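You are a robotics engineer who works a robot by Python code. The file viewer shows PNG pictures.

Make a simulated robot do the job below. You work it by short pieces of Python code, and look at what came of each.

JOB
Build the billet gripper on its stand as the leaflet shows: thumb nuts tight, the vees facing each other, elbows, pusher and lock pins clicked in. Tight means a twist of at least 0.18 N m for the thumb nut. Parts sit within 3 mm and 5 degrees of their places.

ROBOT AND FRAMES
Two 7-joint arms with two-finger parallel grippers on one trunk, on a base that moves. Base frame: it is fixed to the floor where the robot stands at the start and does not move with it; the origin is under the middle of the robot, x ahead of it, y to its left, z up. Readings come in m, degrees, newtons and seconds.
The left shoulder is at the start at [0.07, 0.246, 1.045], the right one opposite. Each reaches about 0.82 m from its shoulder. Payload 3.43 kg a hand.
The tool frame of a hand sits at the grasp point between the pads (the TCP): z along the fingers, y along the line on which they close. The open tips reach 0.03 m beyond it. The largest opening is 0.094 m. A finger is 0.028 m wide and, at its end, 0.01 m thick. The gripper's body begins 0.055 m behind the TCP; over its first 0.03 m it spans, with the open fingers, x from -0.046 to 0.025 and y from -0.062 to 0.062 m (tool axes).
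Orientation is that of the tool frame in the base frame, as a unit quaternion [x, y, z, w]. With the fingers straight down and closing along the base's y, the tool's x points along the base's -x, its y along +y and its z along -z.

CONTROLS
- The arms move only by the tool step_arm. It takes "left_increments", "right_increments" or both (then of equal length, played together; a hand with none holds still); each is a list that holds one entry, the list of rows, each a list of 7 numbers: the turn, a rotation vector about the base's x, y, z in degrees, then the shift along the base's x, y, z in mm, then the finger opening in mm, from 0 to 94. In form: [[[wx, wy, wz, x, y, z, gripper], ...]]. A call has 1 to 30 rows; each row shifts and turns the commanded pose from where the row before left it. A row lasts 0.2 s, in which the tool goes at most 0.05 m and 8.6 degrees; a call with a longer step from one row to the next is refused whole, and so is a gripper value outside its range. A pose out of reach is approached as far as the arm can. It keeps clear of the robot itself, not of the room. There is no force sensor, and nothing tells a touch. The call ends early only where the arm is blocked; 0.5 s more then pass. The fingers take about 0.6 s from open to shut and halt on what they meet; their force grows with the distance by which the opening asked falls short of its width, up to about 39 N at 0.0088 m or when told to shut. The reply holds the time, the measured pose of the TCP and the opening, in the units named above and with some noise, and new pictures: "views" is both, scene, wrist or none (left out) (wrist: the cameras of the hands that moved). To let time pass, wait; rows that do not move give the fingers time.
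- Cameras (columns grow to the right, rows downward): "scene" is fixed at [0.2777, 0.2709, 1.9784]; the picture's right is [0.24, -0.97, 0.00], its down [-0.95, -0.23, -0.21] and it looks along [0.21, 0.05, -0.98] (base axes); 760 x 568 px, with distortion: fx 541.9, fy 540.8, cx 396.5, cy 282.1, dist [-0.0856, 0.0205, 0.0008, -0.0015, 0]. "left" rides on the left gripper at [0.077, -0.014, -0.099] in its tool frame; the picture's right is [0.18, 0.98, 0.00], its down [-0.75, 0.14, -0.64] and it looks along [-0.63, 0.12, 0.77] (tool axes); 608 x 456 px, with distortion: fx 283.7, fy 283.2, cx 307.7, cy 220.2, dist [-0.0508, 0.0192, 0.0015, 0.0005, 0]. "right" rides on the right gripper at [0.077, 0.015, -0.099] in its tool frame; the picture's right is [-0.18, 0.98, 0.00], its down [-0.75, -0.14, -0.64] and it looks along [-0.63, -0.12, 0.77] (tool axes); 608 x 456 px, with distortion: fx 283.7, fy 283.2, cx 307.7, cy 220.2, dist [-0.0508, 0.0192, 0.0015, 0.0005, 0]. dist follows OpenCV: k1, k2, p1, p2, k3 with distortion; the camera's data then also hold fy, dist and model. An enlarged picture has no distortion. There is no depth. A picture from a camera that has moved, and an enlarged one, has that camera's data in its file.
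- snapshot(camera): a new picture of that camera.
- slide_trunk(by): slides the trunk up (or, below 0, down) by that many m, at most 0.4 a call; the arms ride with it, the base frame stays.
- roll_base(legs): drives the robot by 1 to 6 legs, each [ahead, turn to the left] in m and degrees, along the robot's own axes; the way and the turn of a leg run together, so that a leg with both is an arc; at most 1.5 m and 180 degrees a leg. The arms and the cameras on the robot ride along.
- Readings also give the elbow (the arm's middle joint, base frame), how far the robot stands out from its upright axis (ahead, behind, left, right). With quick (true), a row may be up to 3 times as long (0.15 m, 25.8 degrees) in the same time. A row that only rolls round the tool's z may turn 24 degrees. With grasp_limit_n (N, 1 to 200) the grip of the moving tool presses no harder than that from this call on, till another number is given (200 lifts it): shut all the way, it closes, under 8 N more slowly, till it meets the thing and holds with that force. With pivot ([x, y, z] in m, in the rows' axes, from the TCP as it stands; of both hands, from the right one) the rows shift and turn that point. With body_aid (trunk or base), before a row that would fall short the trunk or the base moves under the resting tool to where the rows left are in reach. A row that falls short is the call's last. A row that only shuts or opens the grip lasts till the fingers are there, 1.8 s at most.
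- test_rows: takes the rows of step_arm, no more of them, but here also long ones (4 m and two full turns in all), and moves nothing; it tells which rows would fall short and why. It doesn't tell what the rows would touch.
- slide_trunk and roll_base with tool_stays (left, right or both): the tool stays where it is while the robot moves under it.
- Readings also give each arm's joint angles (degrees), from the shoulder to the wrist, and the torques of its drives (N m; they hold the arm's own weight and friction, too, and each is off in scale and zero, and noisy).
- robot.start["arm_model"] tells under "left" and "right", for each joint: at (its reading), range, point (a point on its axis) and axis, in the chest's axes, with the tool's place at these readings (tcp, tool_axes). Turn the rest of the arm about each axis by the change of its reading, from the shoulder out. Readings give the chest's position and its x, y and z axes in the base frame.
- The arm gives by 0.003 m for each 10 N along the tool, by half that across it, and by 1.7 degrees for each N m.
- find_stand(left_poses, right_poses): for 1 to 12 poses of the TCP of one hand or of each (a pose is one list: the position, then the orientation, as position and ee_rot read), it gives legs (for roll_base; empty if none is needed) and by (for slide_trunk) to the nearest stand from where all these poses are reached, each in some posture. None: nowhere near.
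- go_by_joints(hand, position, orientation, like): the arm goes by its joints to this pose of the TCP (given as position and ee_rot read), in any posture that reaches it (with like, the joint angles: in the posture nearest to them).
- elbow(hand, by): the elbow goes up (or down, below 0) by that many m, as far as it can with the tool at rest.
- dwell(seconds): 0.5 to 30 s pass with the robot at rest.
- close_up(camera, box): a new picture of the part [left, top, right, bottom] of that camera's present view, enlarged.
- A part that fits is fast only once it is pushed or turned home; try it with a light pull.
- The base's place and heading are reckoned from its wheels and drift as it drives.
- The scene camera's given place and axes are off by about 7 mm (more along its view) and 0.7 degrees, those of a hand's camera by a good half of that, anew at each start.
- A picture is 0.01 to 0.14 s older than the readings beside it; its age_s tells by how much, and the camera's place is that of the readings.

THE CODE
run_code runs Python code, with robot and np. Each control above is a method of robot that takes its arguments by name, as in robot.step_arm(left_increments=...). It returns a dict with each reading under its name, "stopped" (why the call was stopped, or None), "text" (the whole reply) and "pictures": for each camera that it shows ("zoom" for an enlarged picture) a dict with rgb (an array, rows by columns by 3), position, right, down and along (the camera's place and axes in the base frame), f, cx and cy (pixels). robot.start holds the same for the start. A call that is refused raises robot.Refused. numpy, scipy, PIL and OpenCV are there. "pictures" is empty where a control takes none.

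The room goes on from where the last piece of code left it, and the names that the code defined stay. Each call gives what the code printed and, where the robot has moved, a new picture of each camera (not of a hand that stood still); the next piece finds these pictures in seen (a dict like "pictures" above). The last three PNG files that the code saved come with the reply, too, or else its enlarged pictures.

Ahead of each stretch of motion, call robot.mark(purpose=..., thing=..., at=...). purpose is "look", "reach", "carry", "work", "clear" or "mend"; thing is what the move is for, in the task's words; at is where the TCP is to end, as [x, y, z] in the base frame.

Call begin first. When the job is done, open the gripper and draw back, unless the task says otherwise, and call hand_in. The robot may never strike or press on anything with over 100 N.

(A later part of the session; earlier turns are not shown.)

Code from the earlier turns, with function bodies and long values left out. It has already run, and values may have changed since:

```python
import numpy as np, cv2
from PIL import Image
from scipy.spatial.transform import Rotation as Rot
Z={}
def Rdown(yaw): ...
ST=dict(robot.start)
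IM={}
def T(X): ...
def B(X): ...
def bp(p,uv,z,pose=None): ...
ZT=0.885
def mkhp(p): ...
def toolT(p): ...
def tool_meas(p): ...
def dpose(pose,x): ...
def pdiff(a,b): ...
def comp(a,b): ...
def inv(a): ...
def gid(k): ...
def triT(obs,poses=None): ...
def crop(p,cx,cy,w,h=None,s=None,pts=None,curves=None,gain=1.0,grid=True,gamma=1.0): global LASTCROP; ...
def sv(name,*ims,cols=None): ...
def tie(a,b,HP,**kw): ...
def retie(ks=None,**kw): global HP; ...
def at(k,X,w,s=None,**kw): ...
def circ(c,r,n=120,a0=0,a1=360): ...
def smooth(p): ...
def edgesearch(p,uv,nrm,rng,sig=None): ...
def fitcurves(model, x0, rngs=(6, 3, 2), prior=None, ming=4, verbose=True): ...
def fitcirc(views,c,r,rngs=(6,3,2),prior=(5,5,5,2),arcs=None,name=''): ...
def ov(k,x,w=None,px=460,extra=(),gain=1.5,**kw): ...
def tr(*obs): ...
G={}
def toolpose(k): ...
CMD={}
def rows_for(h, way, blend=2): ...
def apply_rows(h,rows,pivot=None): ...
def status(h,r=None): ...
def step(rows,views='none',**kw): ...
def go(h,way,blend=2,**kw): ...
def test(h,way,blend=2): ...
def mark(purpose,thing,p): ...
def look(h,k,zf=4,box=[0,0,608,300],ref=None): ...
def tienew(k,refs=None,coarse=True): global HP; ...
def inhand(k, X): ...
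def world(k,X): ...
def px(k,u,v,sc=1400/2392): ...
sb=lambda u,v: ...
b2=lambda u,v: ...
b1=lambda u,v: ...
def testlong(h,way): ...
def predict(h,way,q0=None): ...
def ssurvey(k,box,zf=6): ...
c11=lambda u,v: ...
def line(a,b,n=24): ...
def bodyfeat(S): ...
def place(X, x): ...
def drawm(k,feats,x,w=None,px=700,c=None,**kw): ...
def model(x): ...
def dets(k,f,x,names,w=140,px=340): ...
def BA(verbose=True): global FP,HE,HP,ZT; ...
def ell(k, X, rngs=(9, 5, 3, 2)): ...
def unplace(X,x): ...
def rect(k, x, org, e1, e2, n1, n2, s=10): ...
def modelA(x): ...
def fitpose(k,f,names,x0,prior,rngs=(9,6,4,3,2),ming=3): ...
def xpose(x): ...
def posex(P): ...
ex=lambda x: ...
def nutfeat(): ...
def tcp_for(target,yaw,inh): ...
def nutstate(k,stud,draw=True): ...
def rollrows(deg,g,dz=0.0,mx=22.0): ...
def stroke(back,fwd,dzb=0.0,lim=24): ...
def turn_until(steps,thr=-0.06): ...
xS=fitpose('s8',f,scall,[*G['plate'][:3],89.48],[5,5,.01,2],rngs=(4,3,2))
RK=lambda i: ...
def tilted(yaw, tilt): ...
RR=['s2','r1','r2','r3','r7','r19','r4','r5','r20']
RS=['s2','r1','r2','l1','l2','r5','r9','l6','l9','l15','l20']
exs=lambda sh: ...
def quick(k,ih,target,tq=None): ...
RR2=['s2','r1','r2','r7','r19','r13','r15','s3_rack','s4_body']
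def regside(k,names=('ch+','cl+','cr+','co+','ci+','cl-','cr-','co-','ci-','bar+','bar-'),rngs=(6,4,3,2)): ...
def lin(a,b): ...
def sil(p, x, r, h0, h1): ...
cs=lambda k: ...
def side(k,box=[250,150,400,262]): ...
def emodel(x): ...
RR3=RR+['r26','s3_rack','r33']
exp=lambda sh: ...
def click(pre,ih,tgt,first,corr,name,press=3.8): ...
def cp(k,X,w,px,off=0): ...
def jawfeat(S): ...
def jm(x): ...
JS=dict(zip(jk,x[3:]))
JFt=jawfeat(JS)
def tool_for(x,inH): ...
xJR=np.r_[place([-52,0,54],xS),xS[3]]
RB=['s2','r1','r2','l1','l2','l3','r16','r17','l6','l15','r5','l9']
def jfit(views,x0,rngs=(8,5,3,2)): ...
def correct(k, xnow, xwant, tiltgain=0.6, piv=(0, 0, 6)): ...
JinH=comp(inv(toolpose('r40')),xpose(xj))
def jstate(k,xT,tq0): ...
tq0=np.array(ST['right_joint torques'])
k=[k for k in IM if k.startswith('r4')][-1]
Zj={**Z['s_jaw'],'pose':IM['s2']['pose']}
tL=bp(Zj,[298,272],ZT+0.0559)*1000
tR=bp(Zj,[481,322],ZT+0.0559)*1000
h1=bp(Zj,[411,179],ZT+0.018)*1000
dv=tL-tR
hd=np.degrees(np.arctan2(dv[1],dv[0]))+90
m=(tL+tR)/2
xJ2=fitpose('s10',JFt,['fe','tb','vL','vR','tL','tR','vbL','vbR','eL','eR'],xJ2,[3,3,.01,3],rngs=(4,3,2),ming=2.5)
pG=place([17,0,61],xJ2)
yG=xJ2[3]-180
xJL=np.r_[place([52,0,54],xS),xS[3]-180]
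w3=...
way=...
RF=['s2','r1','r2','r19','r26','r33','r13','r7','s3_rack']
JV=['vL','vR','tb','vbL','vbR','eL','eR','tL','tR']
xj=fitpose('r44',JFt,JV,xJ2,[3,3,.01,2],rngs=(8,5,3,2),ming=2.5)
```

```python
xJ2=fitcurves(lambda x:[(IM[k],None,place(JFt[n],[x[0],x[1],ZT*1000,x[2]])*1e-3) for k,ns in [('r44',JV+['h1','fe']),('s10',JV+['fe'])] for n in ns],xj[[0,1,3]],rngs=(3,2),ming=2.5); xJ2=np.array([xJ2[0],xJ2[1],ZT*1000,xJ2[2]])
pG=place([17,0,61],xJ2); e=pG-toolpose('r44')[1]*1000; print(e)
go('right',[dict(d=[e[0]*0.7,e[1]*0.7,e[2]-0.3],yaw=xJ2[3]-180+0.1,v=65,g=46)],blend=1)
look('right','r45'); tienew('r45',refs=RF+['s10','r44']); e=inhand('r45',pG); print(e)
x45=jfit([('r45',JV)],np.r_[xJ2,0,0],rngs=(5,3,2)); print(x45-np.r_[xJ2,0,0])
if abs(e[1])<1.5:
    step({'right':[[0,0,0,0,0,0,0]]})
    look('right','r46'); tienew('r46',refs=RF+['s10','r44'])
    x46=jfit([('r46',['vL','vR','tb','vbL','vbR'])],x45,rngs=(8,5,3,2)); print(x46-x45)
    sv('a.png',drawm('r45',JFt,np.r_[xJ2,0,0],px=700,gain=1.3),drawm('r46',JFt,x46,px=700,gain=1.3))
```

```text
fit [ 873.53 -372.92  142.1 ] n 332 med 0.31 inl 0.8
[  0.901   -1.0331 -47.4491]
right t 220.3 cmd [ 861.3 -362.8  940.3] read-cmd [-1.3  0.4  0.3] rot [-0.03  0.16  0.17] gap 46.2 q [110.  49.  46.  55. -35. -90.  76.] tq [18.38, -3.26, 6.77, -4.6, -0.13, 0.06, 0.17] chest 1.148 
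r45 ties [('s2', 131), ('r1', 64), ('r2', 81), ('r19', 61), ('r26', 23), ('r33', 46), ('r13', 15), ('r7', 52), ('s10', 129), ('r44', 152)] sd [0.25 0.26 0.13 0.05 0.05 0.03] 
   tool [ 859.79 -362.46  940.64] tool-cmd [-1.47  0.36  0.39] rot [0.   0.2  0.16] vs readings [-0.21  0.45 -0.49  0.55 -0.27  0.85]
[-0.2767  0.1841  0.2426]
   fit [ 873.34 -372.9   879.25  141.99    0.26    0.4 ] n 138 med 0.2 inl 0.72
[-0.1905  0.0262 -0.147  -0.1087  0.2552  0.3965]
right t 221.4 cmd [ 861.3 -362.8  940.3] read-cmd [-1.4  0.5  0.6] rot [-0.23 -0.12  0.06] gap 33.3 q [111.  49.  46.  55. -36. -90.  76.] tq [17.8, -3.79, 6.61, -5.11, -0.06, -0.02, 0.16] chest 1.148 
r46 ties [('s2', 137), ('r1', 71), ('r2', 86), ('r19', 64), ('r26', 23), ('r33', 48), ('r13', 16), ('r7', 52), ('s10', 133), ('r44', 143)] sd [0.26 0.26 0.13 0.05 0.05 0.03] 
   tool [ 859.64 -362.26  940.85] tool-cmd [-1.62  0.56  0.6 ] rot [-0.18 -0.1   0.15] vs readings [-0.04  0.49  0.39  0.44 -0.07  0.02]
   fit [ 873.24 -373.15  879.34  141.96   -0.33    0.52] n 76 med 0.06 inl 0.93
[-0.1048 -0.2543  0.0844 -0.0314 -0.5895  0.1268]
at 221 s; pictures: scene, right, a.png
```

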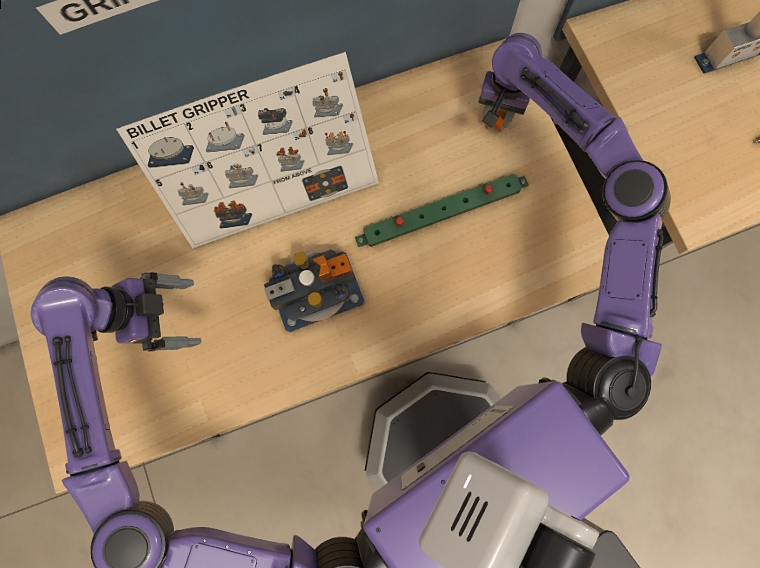

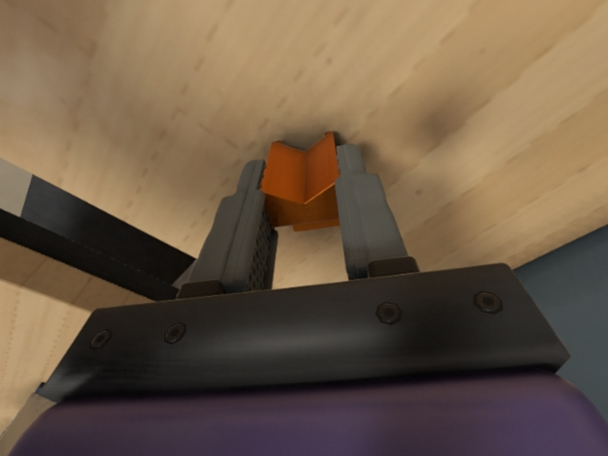

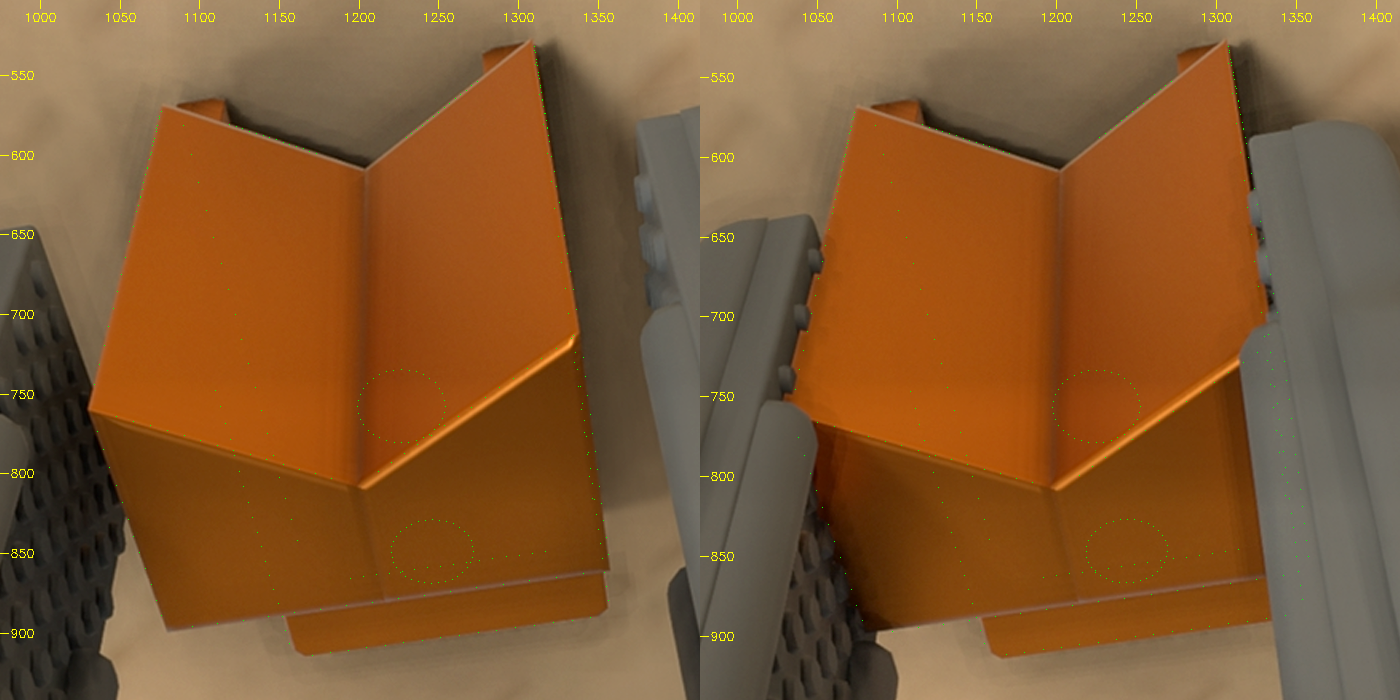

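```python
JinH=comp(inv(toolpose('r46')),xpose([873.4,-373.1,ZT*1000,142.05])); print(JinH[1]*1000)
Rt,pT=tool_for(xJL+[0,0,11.5,0],JinH); yT=Rot.from_matrix(Rt@Rdown(0).T).as_rotvec(degrees=True); print(pT,yT); yT=yT[2]
way=[dict(d=[0,0,35],v=80),dict(p=[735,-150,1115],yaw=20,v=200,w=41),dict(p=[660,40,1134],yaw=66,v=200,w=41),dict(p=[pT[0],pT[1]-4,1130],yaw=yT,v=160,w=41),dict(p=[pT[0],pT[1]+1,1112],v=60),dict(p=pT+[0,0.6,0],v=55)]
test('right',way)
rows=rows_for('right',way); c=dict(CMD['right']); P=c['p']+np.cumsum([T(np.array(r_[3:6])) for r_ in rows],0); print(P[-14:].round(0))
```

```text
[-17.3127  -0.0928  61.5152]
[ 650.8604  166.7077 1066.2743] [ 0.0893 -0.2155 89.7743]
27 every row is in reach
[[ 689.  -34. 1127.]
 [ 676.   -1. 1130.]
 [ 665.   32. 1133.]
 [ 658.   64. 1133.]
 [ 656.   95. 1132.]
 [ 654.  126. 1131.]
 [ 652.  152. 1128.]
 [ 651.  165. 1121.]
 [ 651.  167. 1110.]
 [ 651.  168. 1099.]
 [ 651.  167. 1088.]
 [ 651.  167. 1077.]
 [ 651.  167. 1069.]
 [ 651.  167. 1066.]]
at 221 s; pictures: scene
```

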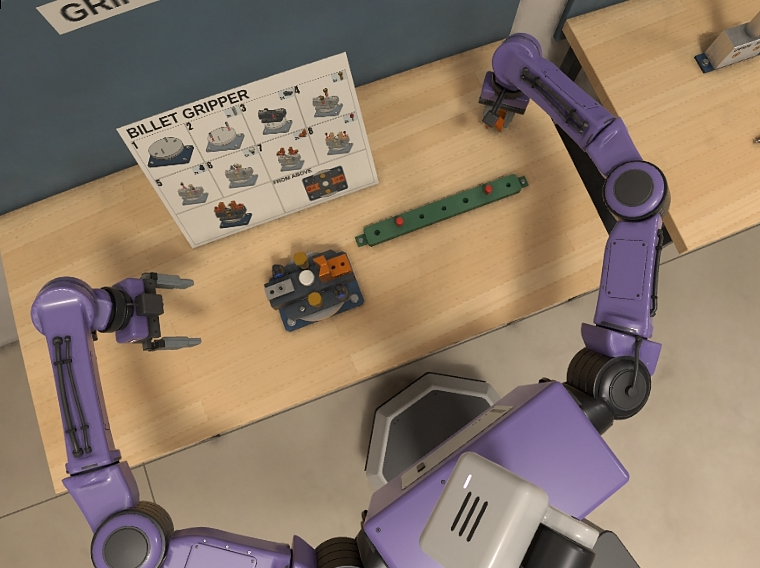

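```python
mark('carry','second vee jaw',pT-[0,0,11.5])
go('right',way)
look('right','r47'); tienew('r47',refs=RB+['r40']); side('v9',[250,150,400,275])
x0=posex(comp(toolpose('r47'),JinH)); print(x0-np.r_[xJL,0,0])
for s,n in((1,'L'),(-1,'R')):
    JFt['be'+n]=line([JS['bx'],s*JS['hw'],21],[JS['bx'],s*JS['hw'],29],10); JFt['fv'+n]=line([JS['fx']+0.8,s*JS['hw'],7.5],[JS['fx']+0.8,s*JS['hw'],16.5],10)
sv('a.png',drawm('r47',JFt,x0,px=800,gain=1.5),drawm('v9',JFt,x0,px=900,gain=1.6))
```

```text
right t 227.2 cmd [ 650.9  167.3 1066.3] read-cmd [ 0.5 -0.6  0.4] rot [-0.15 -0.21 -0.28] gap 33.3 q [ 111.   -1.   79.   63.  -31. -110.   22.] tq [18.37, 3.26, 7.97, -4.25, -0.16, 0.07, 0.14] chest 1.146 
r47 ties [('s2', 232), ('r1', 9), ('r2', 52), ('l1', 62), ('l2', 90), ('l3', 53), ('r16', 131), ('r17', 128), ('l6', 95), ('l15', 82), ('r5', 44), ('l9', 37), ('r40', 174)] sd [0.1  0.16 0.06 0.06 0.03 0.02] 
   tool [ 651.88  166.67 1066.19] tool-cmd [ 1.02 -0.64 -0.08] rot [-0.09 -0.07 -0.14] vs readings [ 0.57  1.19  0.86  0.49 -0.3  -0.25]
lx ties [('s2', 489), ('r1', 136), ('r2', 247), ('l1', 163), ('l2', 194), ('r9', 167), ('l9', 161), ('l6', 185), ('l12', 148), ('r16', 142), ('l20', 537)] sd [0.05 0.06 0.04 0.02 0.02 0.02] 
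   tool [ 655.34  352.56 1079.57] tool-cmd [ 0.34  2.56 -0.43] rot [-0.08  0.04 -0.1 ] vs readings [-0.63  0.89 -1.18  0.02  0.26 -0.82]
   left cam moved [-0.66  0.08 -0.27  0.6   0.01  0.04]
[ 1.0493 -0.3497 11.3309 -0.1361 -0.2862  0.0149]
at 227 s; pictures: scene, right, a.png
```

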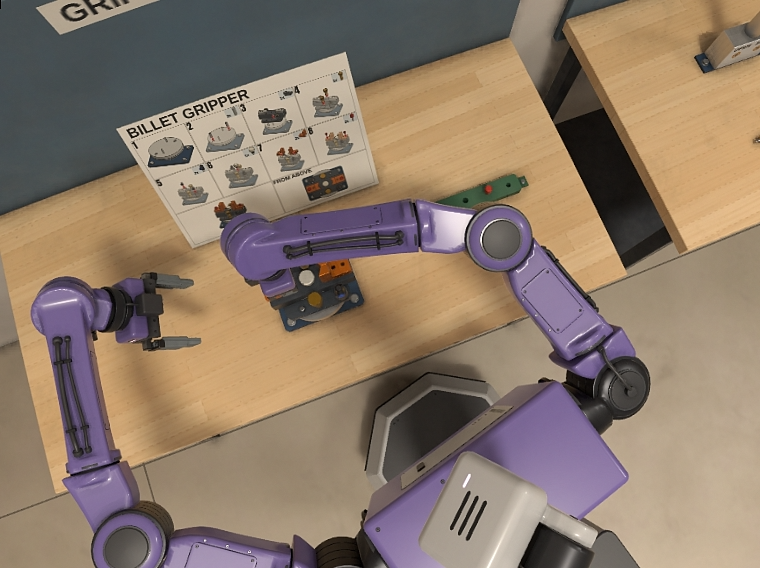

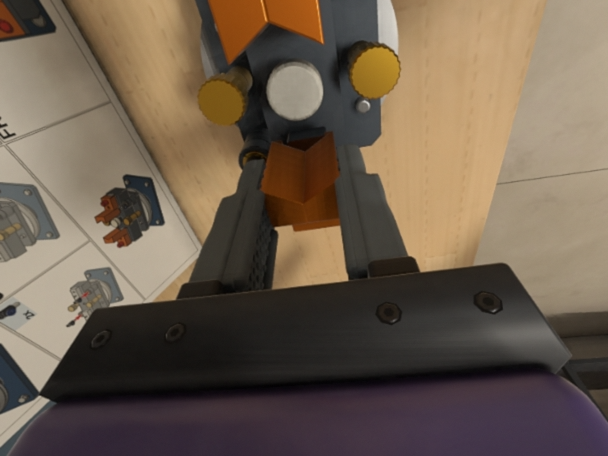

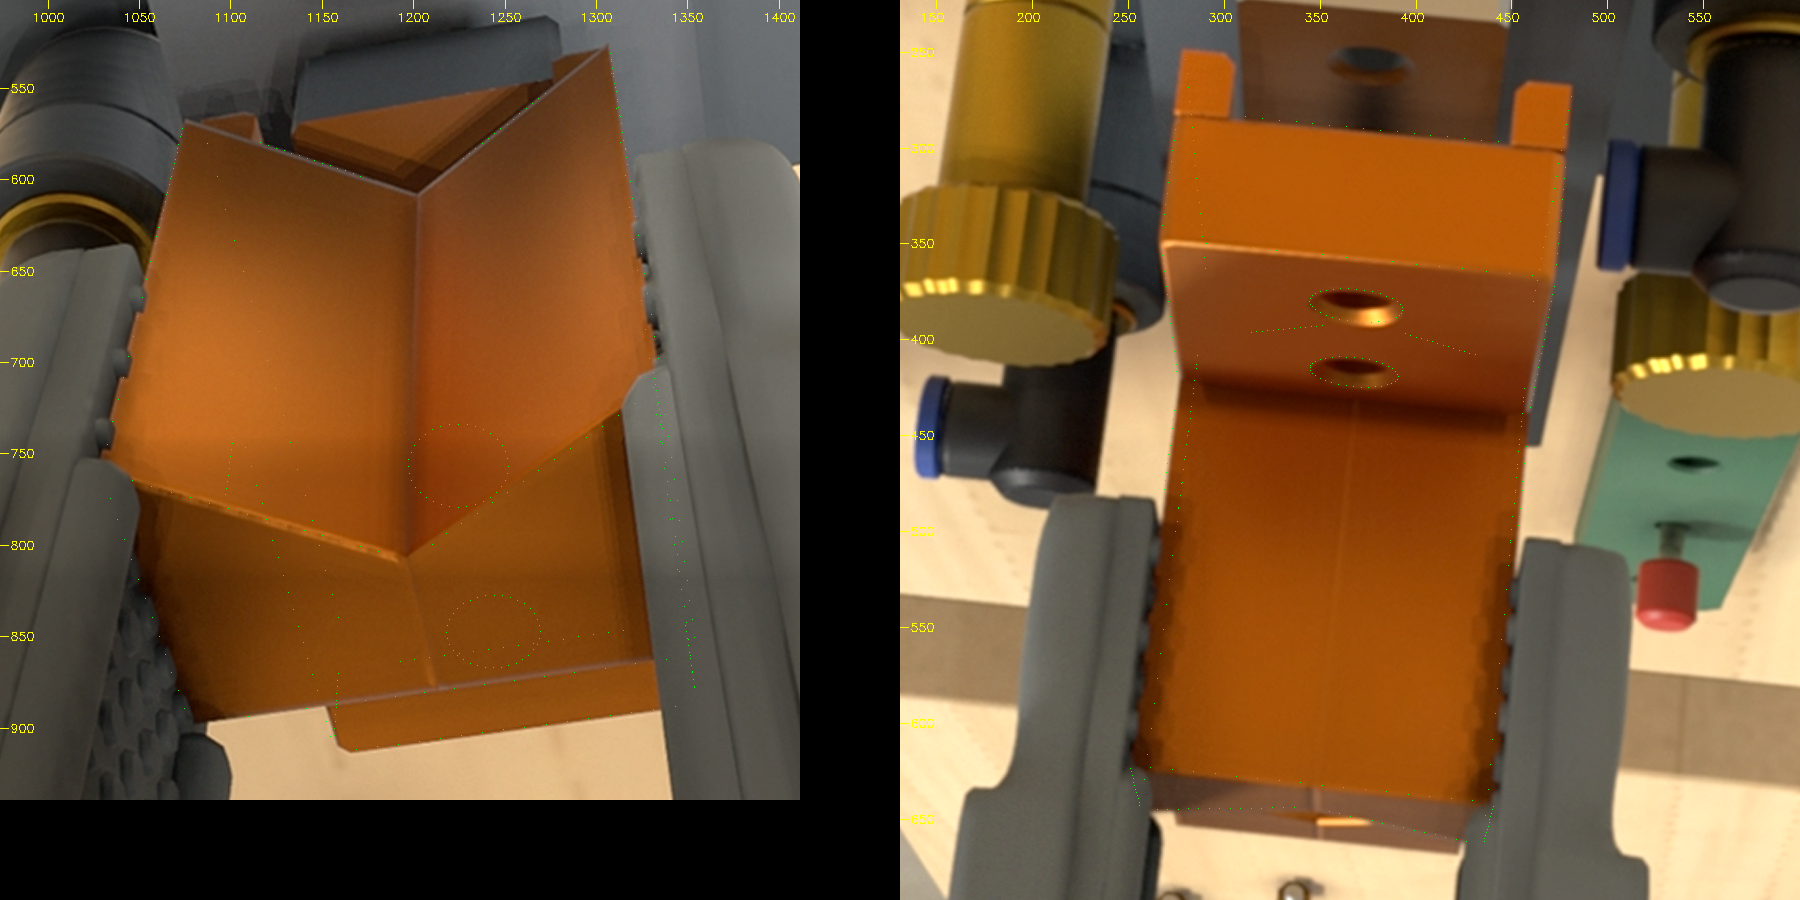

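```python
tq0=np.array(ST['right_joint torques'])
go('right',[dict(d=[-0.85,0.3,-2.6],turn=0.1,t=0.4)],blend=0); xj=jstate('r48',xJL,tq0)
e=(xJL-xj[:4])
if np.linalg.norm(e[:2])<0.9:
    go('right',[dict(d=[e[0]*.8,e[1]*.8,-1.2],t=0.2),dict(d=[0,0,-3.8],v=12)],blend=0); xj=jstate('r49',xJL,tq0)
    if xj[2]-xJL[2]<4.9:
        e=(xJL-xj[:4])
        go('right',[dict(d=[e[0]*.5,e[1]*.5,e[2]-1.6],v=12)],blend=0); xj=jstate('r50',xJL,tq0)
side('v10',[250,150,400,275])
sv('a.png',drawm('v10',JFt,xJL,px=900,gain=1.6))
```

```text
right t 228.0 cmd [ 650.   167.6 1063.7] read-cmd [-0.5 -1.7 -0.3] rot [-0.15 -0.21 -0.22] gap 33.3 q [ 111.   -1.   79.   64.  -31. -109.   22.] tq [18.56, 3.27, 8.03, -4.31, -0.18, 0.07, 0.19] chest 1.146 
r48 ties [('s2', 231), ('r1', 10), ('r2', 59), ('l1', 61), ('l2', 86), ('l3', 57), ('r16', 137), ('r17', 132), ('l6', 93), ('l15', 80), ('r5', 42), ('l9', 43), ('r40', 181)] sd [0.1  0.15 0.06 0.06 0.03 0.02] 
   tool [ 650.64  166.78 1063.02] tool-cmd [ 0.63 -0.83 -0.65] rot [-0.12 -0.06 -0.2 ] vs readings [ 0.69  1.32  0.5   0.82  0.71 -0.53]
   jaw [-0.22 -0.26  8.15 -0.1  -0.31  0.03] [ 0.19  0.01  0.06 -0.06 -0.02  0.    0.05]
right t 228.8 cmd [ 650.2  167.8 1058.7] read-cmd [-0.6 -0.7  1.1] rot [ 0.01 -0.26 -0.22] gap 33.3 q [ 111.   -1.   79.   64.  -32. -108.   22.] tq [16.93, 2.15, 7.24, -3.27, 0.21, -0.02, 0.1] chest 1.146 
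r49 ties [('s2', 237), ('r1', 10), ('r2', 61), ('l1', 59), ('l2', 84), ('l3', 54), ('r16', 138), ('r17', 135), ('l6', 93), ('l15', 83), ('r5', 43), ('l9', 41), ('r40', 179)] sd [0.11 0.15 0.06 0.06 0.03 0.02] 
   tool [ 650.43  166.73 1060.81] tool-cmd [ 0.24 -1.09  2.14] rot [-0.02 -0.25 -0.28] vs readings [-1.53  0.88 -0.66  1.05 -0.5   0.67]
   jaw [-0.19 -0.21  5.97 -0.18 -0.21 -0.17] [-1.44 -1.11 -0.73  0.98  0.37 -0.09 -0.04]
lx ties [('s2', 462), ('r1', 130), ('r2', 241), ('l1', 163), ('l2', 185), ('r9', 164), ('l9', 160), ('l6', 181), ('l12', 146), ('r16', 136), ('l20', 500)] sd [0.05 0.06 0.04 0.02 0.02 0.02] 
   tool [ 655.3   352.5  1079.72] tool-cmd [ 0.3   2.5  -0.28] rot [-0.07  0.03 -0.09] vs readings [-0.57  0.77 -1.1  -0.01  0.31 -0.81]
   left cam moved [-0.49 -0.1  -0.19  0.54 -0.06  0.22]
at 229 s; pictures: scene, right, a.png
```

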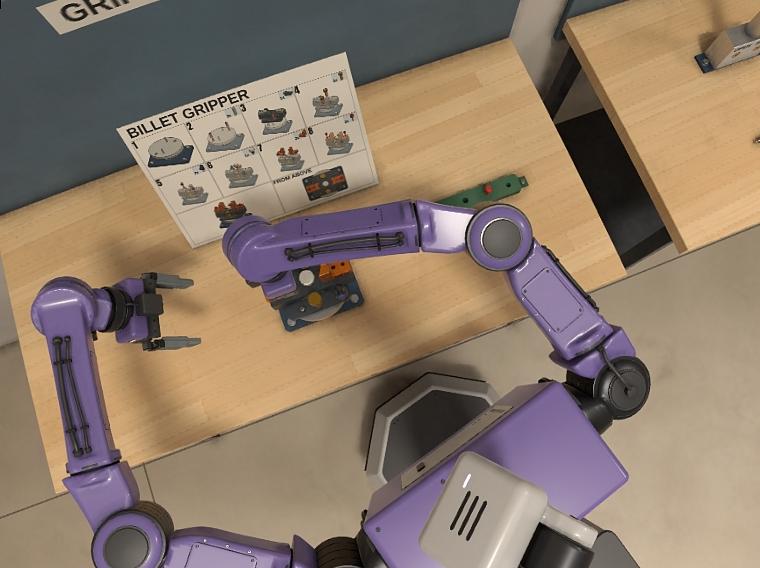

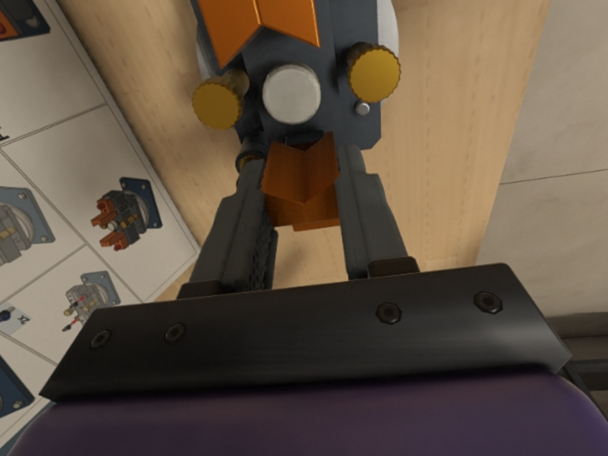

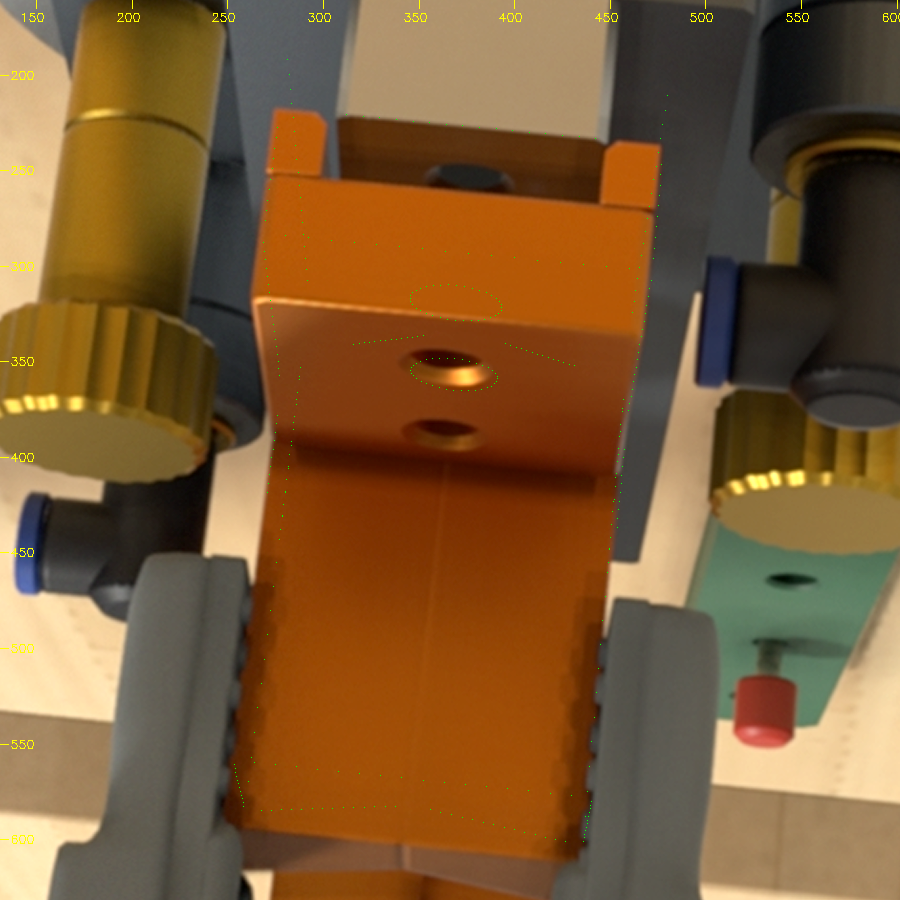

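```python
x0=posex(comp(toolpose('r49'),JinH)); print((x0-np.r_[xJL,0,0]).round(2))
for n in JFt: print(n, JFt[n][0].round(1), JFt[n][-1].round(1))
res=jfit([('r49',['vL','vR','tb','vbL','vbR']),('v10',['h1','h2','fe','feb','fvL','fvR','fL','fR'])],x0)
print(res)
xj=res[0] if isinstance(res,tuple) else res
print((np.array(xj)-np.r_[xJL,0,0]).round(2))
sv('a.png',drawm('v10',JFt,xj,px=900),drawm('r49',JFt,xj,px=900))
```

```text
[-0.19 -0.21  5.97 -0.18 -0.21 -0.17]
h1 [-13.9   0.   18. ] [-13.9  -0.7  18. ]
h2 [ 4.2  0.  18. ] [ 4.1 -0.7 18. ]
fe [-29.7 -15.   18. ] [-29.7  15.   18. ]
tb [  8.  -15.   55.8] [ 8.  15.  55.8]
fL [-27.7  17.   18. ] [ 5. 17. 18.]
tL [ 9.5 17.  55.8] [26.7 17.  55.8]
vL [19.8  1.7 55.8] [27.7 15.3 55.8]
rL [-27.7  17.    0.2] [23.7 17.   0.2]
eL [28.7 17.   9. ] [28.7 17.  52.8]
fR [-27.7 -17.   18. ] [  5. -17.  18.]
tR [  9.5 -17.   55.8] [ 26.7 -17.   55.8]
vR [19.8 -1.7 55.8] [ 27.7 -15.3  55.8]
rR [-27.7 -17.    0.2] [ 23.7 -17.    0.2]
eR [ 28.7 -17.    9. ] [ 28.7 -17.   52.8]
feb [-29.7 -11.    6. ] [-29.7  11.    6. ]
eLs [28.7 17.   8. ] [28.7 17.  26. ]
eRs [ 28.7 -17.    8. ] [ 28.7 -17.   26. ]
vbL [21.3  4.2  6. ] [25.6 11.5  6. ]
vbR [21.3 -4.2  6. ] [ 25.6 -11.5   6. ]
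beL [ 8. 17. 21.] [ 8. 17. 29.]
fvL [-28.9  17.    7.5] [-28.9  17.   16.5]
beR [  8. -17.  21.] [  8. -17.  29.]
fvR [-28.9 -17.    7.5] [-28.9 -17.   16.5]
   fit [650.72 183.83 999.52 -90.34  -0.27   0.57] n 229 med 0.23 inl 0.9
[650.7215 183.827  999.5208 -90.3379  -0.2658   0.5712]
[-0.39 -0.4   6.2   0.19 -0.27  0.57]
at 229 s; pictures: a.png
```

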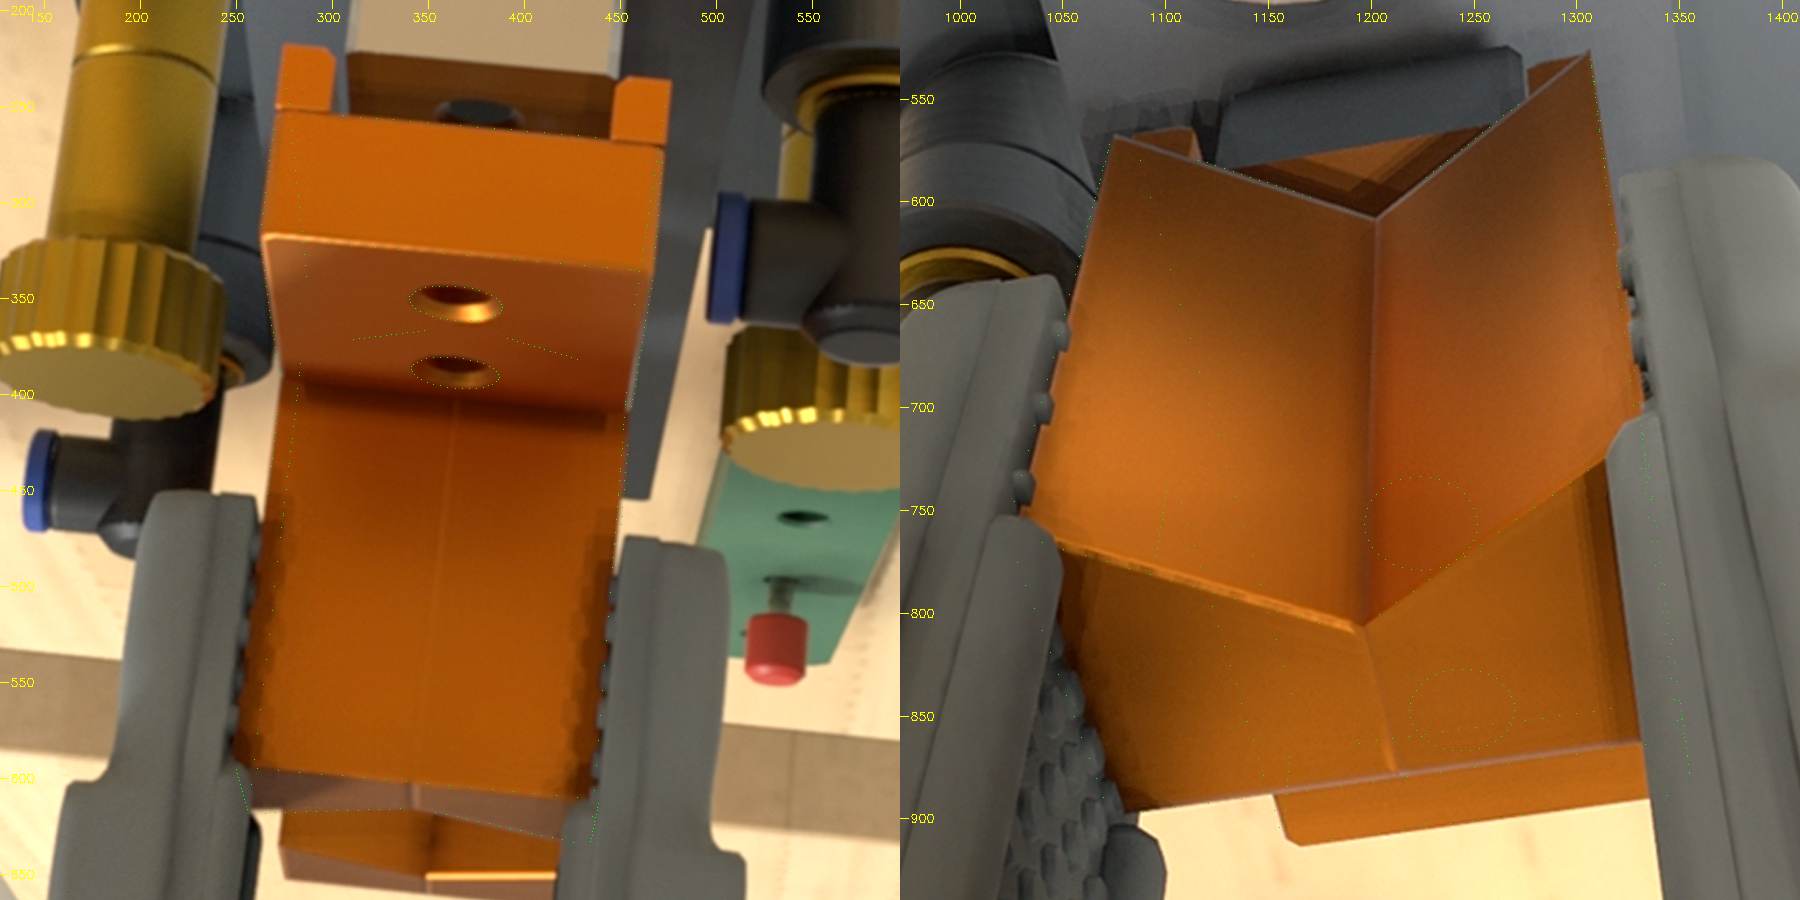

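```python
print(np.round(ST['right_joint torques'],2)); 
try: print(tq0.round(2))
except Exception as e: print(e)
mark('carry','left vee jaw',CMD['right']['p']+[0.7,0.4,-5])
go('right',[dict(d=[0.7,0.4,0.0],v=5)],blend=0)
x=jstate('r50',xJL,tq0); side('v11',box=[250,150,400,275])
xj=jfit([('r50',['vL','vR','tb','vbL','vbR']),('v11',['h1','h2','fe','feb','fvL','fvR','fL','fR'])],x); print((xj-np.r_[xJL,0,0]).round(2))
sv('a.png',drawm('v11',JFt,xj,px=900))
```

```text
[16.93  2.15  7.24 -3.27  0.21 -0.02  0.1 ]
[18.37  3.26  7.97 -4.25 -0.16  0.07  0.14]
right t 229.3 cmd [ 650.9  168.2 1058.7] read-cmd [ 0.3 -1.9 -1.3] rot [-0.1  -0.05 -0.38] gap 33.3 q [ 111.   -1.   79.   64.  -32. -108.   22.] tq [18.39, 2.36, 8.28, -4.44, -0.02, -0.06, 0.11] chest 1.1459 
r50 ties [('s2', 217), ('r1', 9), ('r2', 54), ('l1', 58), ('l2', 84), ('l3', 52), ('r16', 124), ('r17', 119), ('l6', 95), ('l15', 77), ('r5', 41), ('l9', 39), ('r40', 164)] sd [0.12 0.16 0.07 0.06 0.04 0.02] 
   tool [ 650.71  166.9  1058.78] tool-cmd [-0.17 -1.31  0.1 ] rot [-0.13 -0.09 -0.22] vs readings [-0.54 -0.39  0.78  0.32 -0.03  1.03]
   jaw [-0.1  -0.15  3.91 -0.12 -0.32 -0.01] [ 0.02 -0.9   0.31 -0.19  0.14 -0.13 -0.03]
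lx ties [('s2', 524), ('r1', 163), ('r2', 281), ('l1', 163), ('l2', 196), ('r9', 167), ('l9', 167), ('l6', 181), ('l12', 146), ('r16', 146), ('l20', 583)] sd [0.04 0.05 0.03 0.02 0.02 0.02] 
   tool [ 655.43  352.6  1079.35] tool-cmd [ 0.43  2.6  -0.65] rot [-0.08  0.06 -0.09] vs readings [-0.19  0.03 -0.9  -0.17 -0.3  -0.74]
   left cam moved [-0.58  0.28 -0.18  0.69  0.04 -0.17]
   fit [650.81 183.87 997.49 -90.29  -0.36   0.71] n 228 med 0.23 inl 0.9
[-0.3  -0.36  4.17  0.25 -0.36  0.71]
at 229 s; pictures: scene, a.png
```

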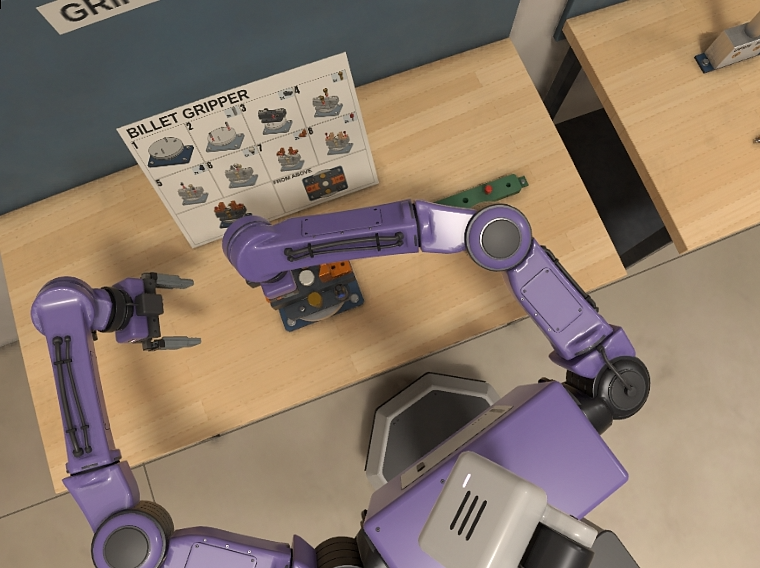

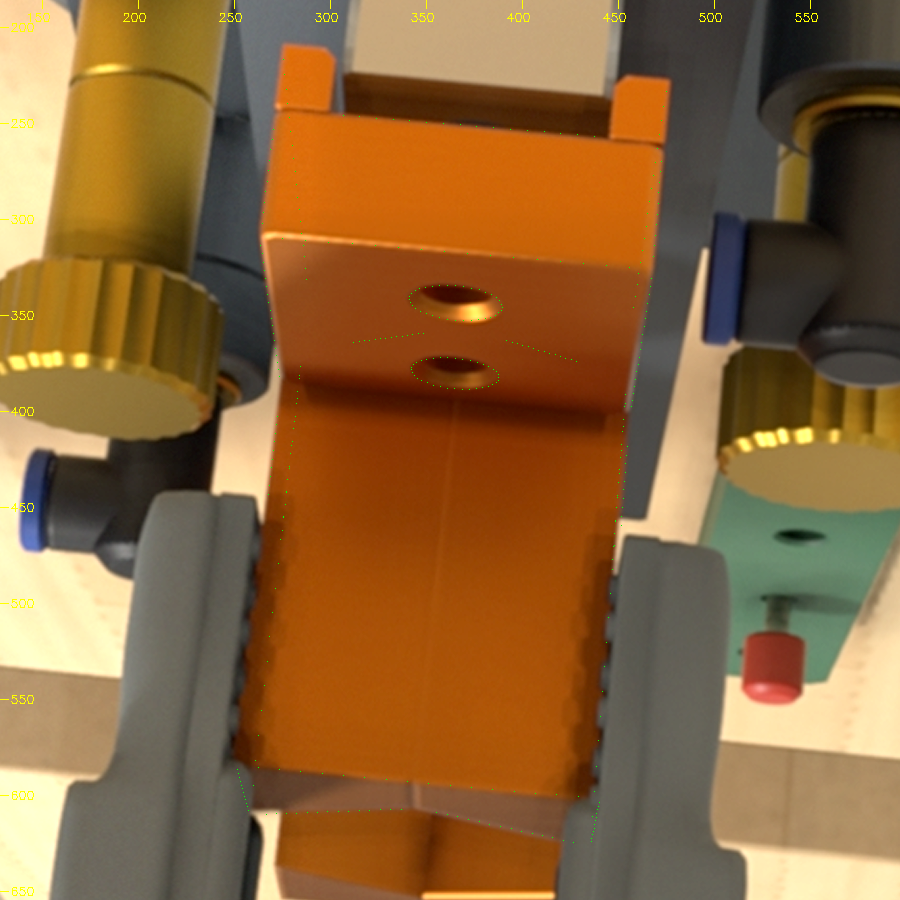

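```python
go('right',[dict(d=[0.05,0.1,-5.2],v=14)],blend=0)
x=jstate('r51',xJL,tq0); side('v12',box=[250,150,400,275])
xj=jfit([('r51',['vL','vR','tb','vbL','vbR']),('v12',['h1','h2','fe','feb','fvL','fvR','fL','fR'])],x); print((xj-np.r_[xJL,0,0]).round(2))
sv('a.png',drawm('v12',JFt,xj,px=900))
```

```text
right t 230.0 cmd [ 650.9  168.3 1053.5] read-cmd [ 0.8 -1.3  1.1] rot [-0.15  0.05 -0.22] gap 33.3 q [ 110.   -1.   78.   64.  -32. -108.   21.] tq [18.49, 2.71, 8.16, -4.26, -0.21, 0.42, 0.16] chest 1.1443 
r51 ties [('s2', 210), ('r1', 6), ('r2', 55), ('l1', 58), ('l2', 83), ('l3', 47), ('r16', 122), ('r17', 122), ('l6', 93), ('l15', 73), ('r5', 43), ('l9', 40), ('r40', 165)] sd [0.12 0.17 0.07 0.06 0.04 0.02] 
   tool [ 651.06  167.11 1054.9 ] tool-cmd [ 0.12 -1.21  1.43] rot [-0.25  0.01 -0.2 ] vs readings [-0.86  0.   -0.19  0.38  0.17  0.51]
   jaw [ 0.13 -0.08 -0.01 -0.1  -0.45  0.09] [ 0.12 -0.55  0.19 -0.01 -0.05  0.35  0.02]
lx ties [('s2', 352), ('r1', 67), ('r2', 173), ('l1', 136), ('l2', 152), ('r9', 138), ('l9', 108), ('l6', 158), ('l12', 122), ('r16', 126), ('l20', 394)] sd [0.07 0.08 0.05 0.03 0.02 0.03] 
   tool [ 655.02  351.99 1080.1 ] tool-cmd [0.02 1.99 0.1 ] rot [-0.03  0.02 -0.1 ] vs readings [-0.04  0.71 -1.27  0.18 -0.24  0.16]
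   left cam moved [ 0.29 -0.33 -0.37  0.27 -0.6   0.69]
   fit [651.19 184.45 993.57 -90.34  -0.1    0.71] n 228 med 0.17 inl 0.88
[ 0.08  0.22  0.25  0.2  -0.1   0.71]
at 230 s; pictures: scene, right, a.png
```

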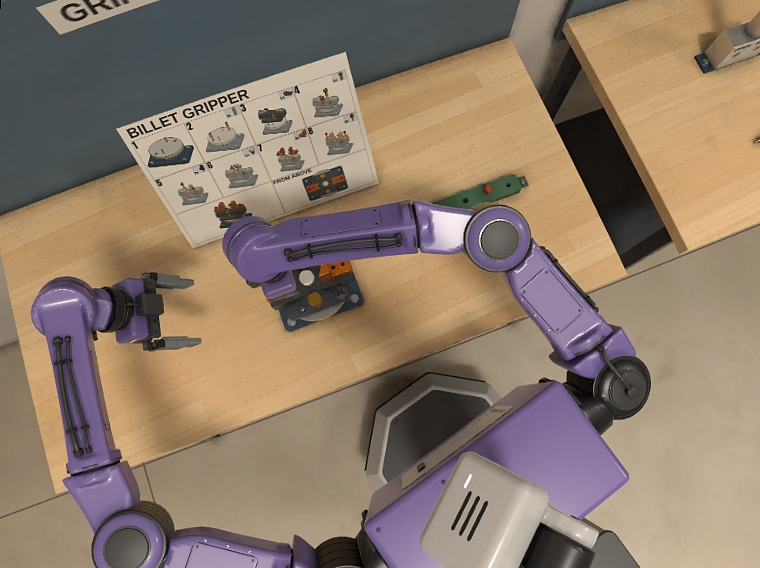

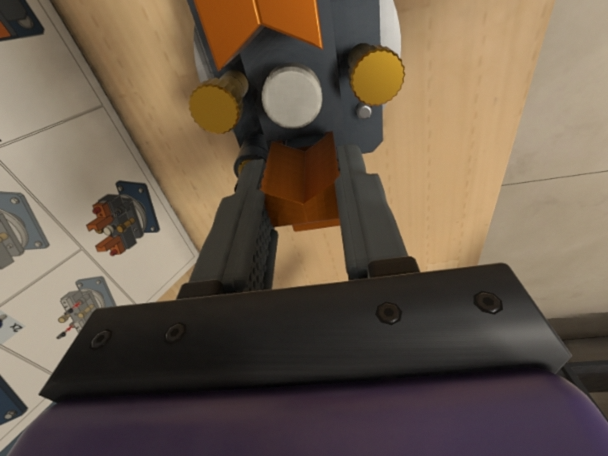

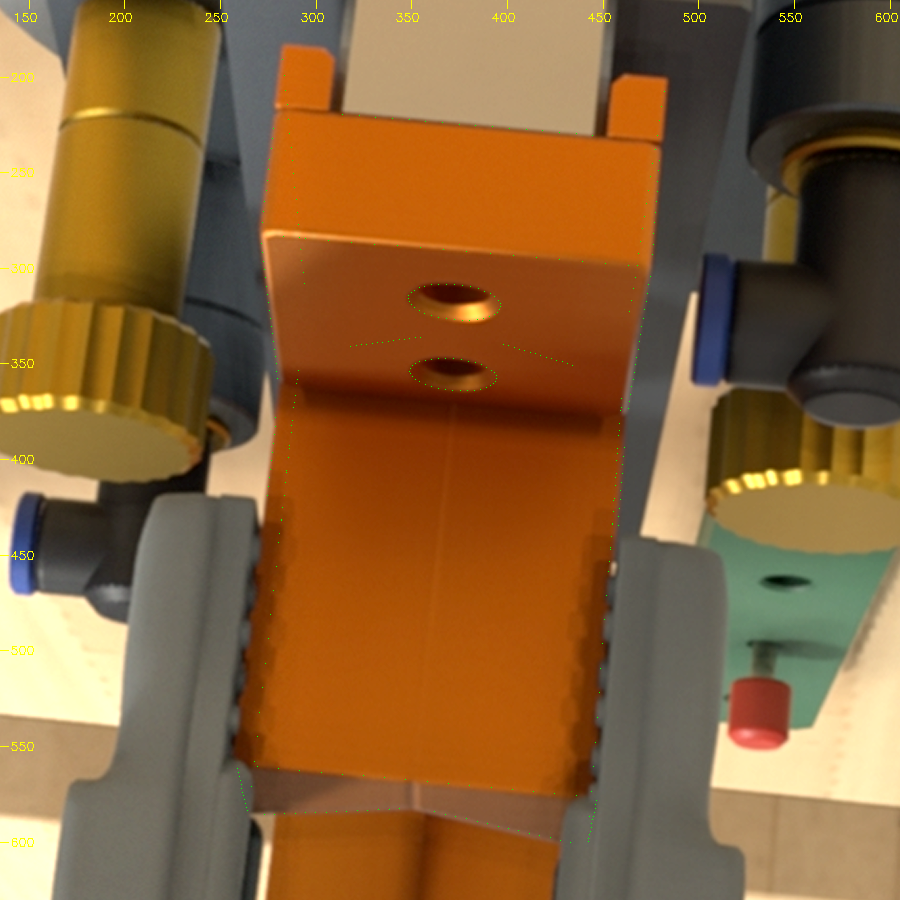

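```python
print('RR',RR,'RR2',RR2,'RR3',RR3,'RB',RB,'RS',RS)
for k in IM:
    if k[0]=='r' and 'cmd' in IM[k]:
        c=IM[k]['cmd']; print(k,c['p'].round(0),round(np.degrees(np.arctan2(-c['R'][1,0],-c['R'][0,0]))),end=' | ')
print(); print(G['p1'],G['p2'])
r=robot.close_up(camera='scene',box=[270,115,390,215]); Image.fromarray(r['pictures']['zoom']['rgb']).save('a.png')
```

```text
RR ['s2', 'r1', 'r2', 'r3', 'r7', 'r19', 'r4', 'r5', 'r20'] RR2 ['s2', 'r1', 'r2', 'r7', 'r19', 'r13', 'r15', 's3_rack', 's4_body'] RR3 ['s2', 'r1', 'r2', 'r3', 'r7', 'r19', 'r4', 'r5', 'r20', 'r26', 's3_rack', 'r33'] RB ['s2', 'r1', 'r2', 'l1', 'l2', 'l3', 'r16', 'r17', 'l6', 'l15', 'r5', 'l9'] RS ['s2', 'r1', 'r2', 'l1', 'l2', 'r5', 'r9', 'l6', 'l9', 'l15', 'l20']
r3 [718. -29. 972.] 0 | r4 [719. -28. 933.] 0 | r5 [691. 100. 996.] 0 | r6 [691. 100. 977.] 0 | r7 [ 716. -228.  933.] 0 | r8 [ 716. -228.  933.] 0 | r9 [610. 165. 993.] 0 | r10 [610. 165. 977.] 0 | r11 [ 570. -405.  995.] 7 | r12 [ 570. -405.  995.] 7 | r13 [ 570. -405.  995.] 7 | r14 [ 598. -343.  932.] 7 | r15 [ 598. -339.  998.] 7 | r16 [ 650.  132. 1019.] 89 | r17 [ 650.  132. 1008.] 89 | r18 [650. 133. 991.] 89 | r19 [ 718. -128.  985.] -1 | r20 [ 718. -127.  935.] -1 | r21 [ 717. -130.  934.] -1 | r22 [ 690.  180. 1041.] 0 | r23 [ 691.  180. 1022.] 0 | r24 [ 691.  180. 1018.] 0 | r25 [ 691.  180. 1025.] 0 | r26 [ 716. -329.  934.] 0 | r27 [ 716. -329.  934.] 0 | r28 [ 611.   85. 1040.] -1 | r29 [ 613.   86. 1027.] -1 | r30 [ 612.   85. 1028.] -1 | r31 [ 612.   85. 1017.] -1 | r32 [ 612.   85. 1024.] -1 | r33 [ 717. -178.  943.] -1 | r34 [ 718. -178.  943.] -1 | r35 [ 718. -178.  943.] -1 | r36 [ 650.  132. 1048.] -1 | r37a [ 650.  132. 1039.] -1 | r37b [ 650.  133. 1028.] -1 | r37c [ 650.  133. 1035.] -1 | r38 [ 653. -137.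  940.] 26 | r39 [ 653. -137.  940.] 26 | r40 [ 650.   96. 1066.] 90 | r41 [ 650.   97. 1063.] 90 | r42 [ 650.   97. 1058.] 90 | r43 [ 650.   97. 1052.] 90 | r44 [ 861. -362.  988.] -38 | r45 [ 861. -363.  940.] -38 | r46 [ 861. -363.  940.] -38 | r47 [ 651.  167. 1066.] 90 | r48 [ 650.  168. 1064.] 90 | r49 [ 650.  168. 1059.] 90 | r50 [ 651.  168. 1059.] 90 | r51 [ 651.  168. 1053.] 90 | 
[718.0856 -78.4278 919.6023   7.4697] [ 715.8043 -278.4632  919.4006    7.4524]
at 230 s; pictures: a.png
```

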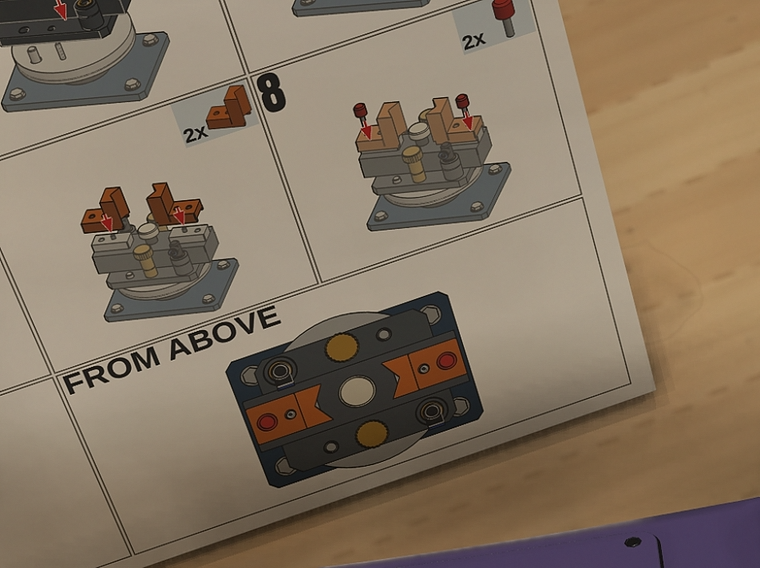

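```python
p1=G['p1']; p2=G['p2']
way=[dict(d=[0,0,44],v=120),dict(p=[690,30,1099],g=34,v=220),dict(p=[p1[0],p1[1],985],g=32,v=220),dict(p=[p1[0],p1[1],940],v=100)]
test('right',way)
way2=[dict(d=[0,0,44],v=120),dict(p=[690,30,1099],g=34,v=220),dict(p=[p2[0],p2[1],985],g=32,v=220),dict(p=[p2[0],p2[1],940],v=100)]
test('right',way2)
print(ST['right_joint angles'] if 'right_joint angles' in ST else ST.keys())
print([j['range'] for j in robot.start['arm_model']['right']['joints']] if 'joints' in robot.start['arm_model']['right'] else robot.start['arm_model']['right'])
```

```text
14 every row is in reach
17 every row is in reach
[110.4, -1.4, 78.3, 63.7, -31.9, -108.0, 21.4]
{'at': [169.6, 37.69, 41.79, 110.8, -0.54, -107.14, 79.29], 'range': [[-66.0, 170.0], [-23.0, 147.0], [-147.0, 147.0], [2.0, 144.0], [-164.0, 164.0], [-164.0, 164.0], [-172.0, 172.0]], 'point': [[0.0699, -0.1771, 0.0001], [0.0699, -0.2463, 0.0001], [0.0823, -0.2994, 0.0677], [0.1351, -0.4076, 0.2333], [0.2229, -0.343, 0.2548], [0.3829, -0.1815, 0.2485], [0.383, -0.1815, 0.1935]], 'axis': [[0.0, -1.0, 0.0], [0.9836, 0.0, -0.1804], [0.1428, -0.6114, 0.7783], [-0.5732, 0.5901, 0.5686], [0.7036, 0.7101, -0.0276], [0.8516, -0.1589, -0.4995], [0.001, 0.0012, -1.0]], 'slides': [False, False, False, False, False, False, False], 'tcp': [0.3831, -0.1813, 0.0585], 'tool_axes': [[-1.0, -0.0017, -0.001], [-0.0017, 1.0, 0.0012], [0.001, 0.0012, -1.0]]}
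at 230 s; pictures: scene
```

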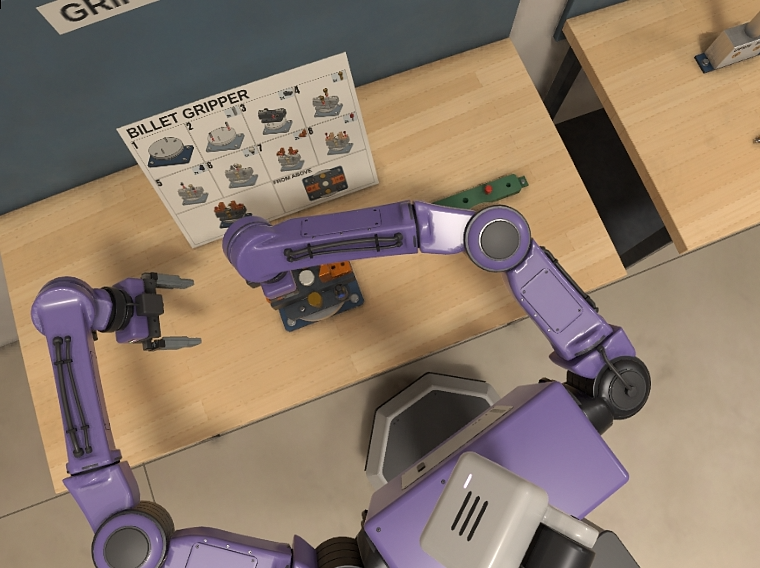

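```python
ssurvey('s11',[255,235,380,330])
print([k for k in IM if k[0]=='s'])
for k in ['r51']:
    print((bp(IM[k],np.array([[196*4,250*4]],float),ZT)*1000).round(0), IM[k]['rgb'].shape)
p=IM['s2']; print(p['rgb'].shape, p.get('f'),p.get('cx'),p.get('cy'))
sc=seen['scene'] if 'scene' in seen else None
def bps(u,v,z=ZT):
    d=np.array(sc['along'])+(u-sc['cx'])/sc['f']*np.array(sc['right'])+(v-sc['cy'])/sc['f']*np.array(sc['down'])
    P=np.array(sc['position']); X=P+d*(z-P[2])/d[2]; return (T(X)*1000).round(0)
print(bps(380,185),bps(192,248))
```

```text
['s2', 's0_stand', 's0_nuts', 's0_rackL', 's0_body', 's0_jawfar', 's0_leafR', 's0_leafL', 's1_rackR', 's0_n2', 's3_body', 's3_rack', 's4_stand', 's4_body', 's5_body', 's6_body', 's7', 's8', 's9', 's10', 's11']
[[843. 344. 879.]] (1184, 2392, 3)
(1623, 2341, 3) 2100.45 1360.8680948378162 902.9525464794302
[820. -60. 879.] [828. 359. 879.]
at 230 s; pictures: 1579_zoom.png, 1580_zoom.png
```

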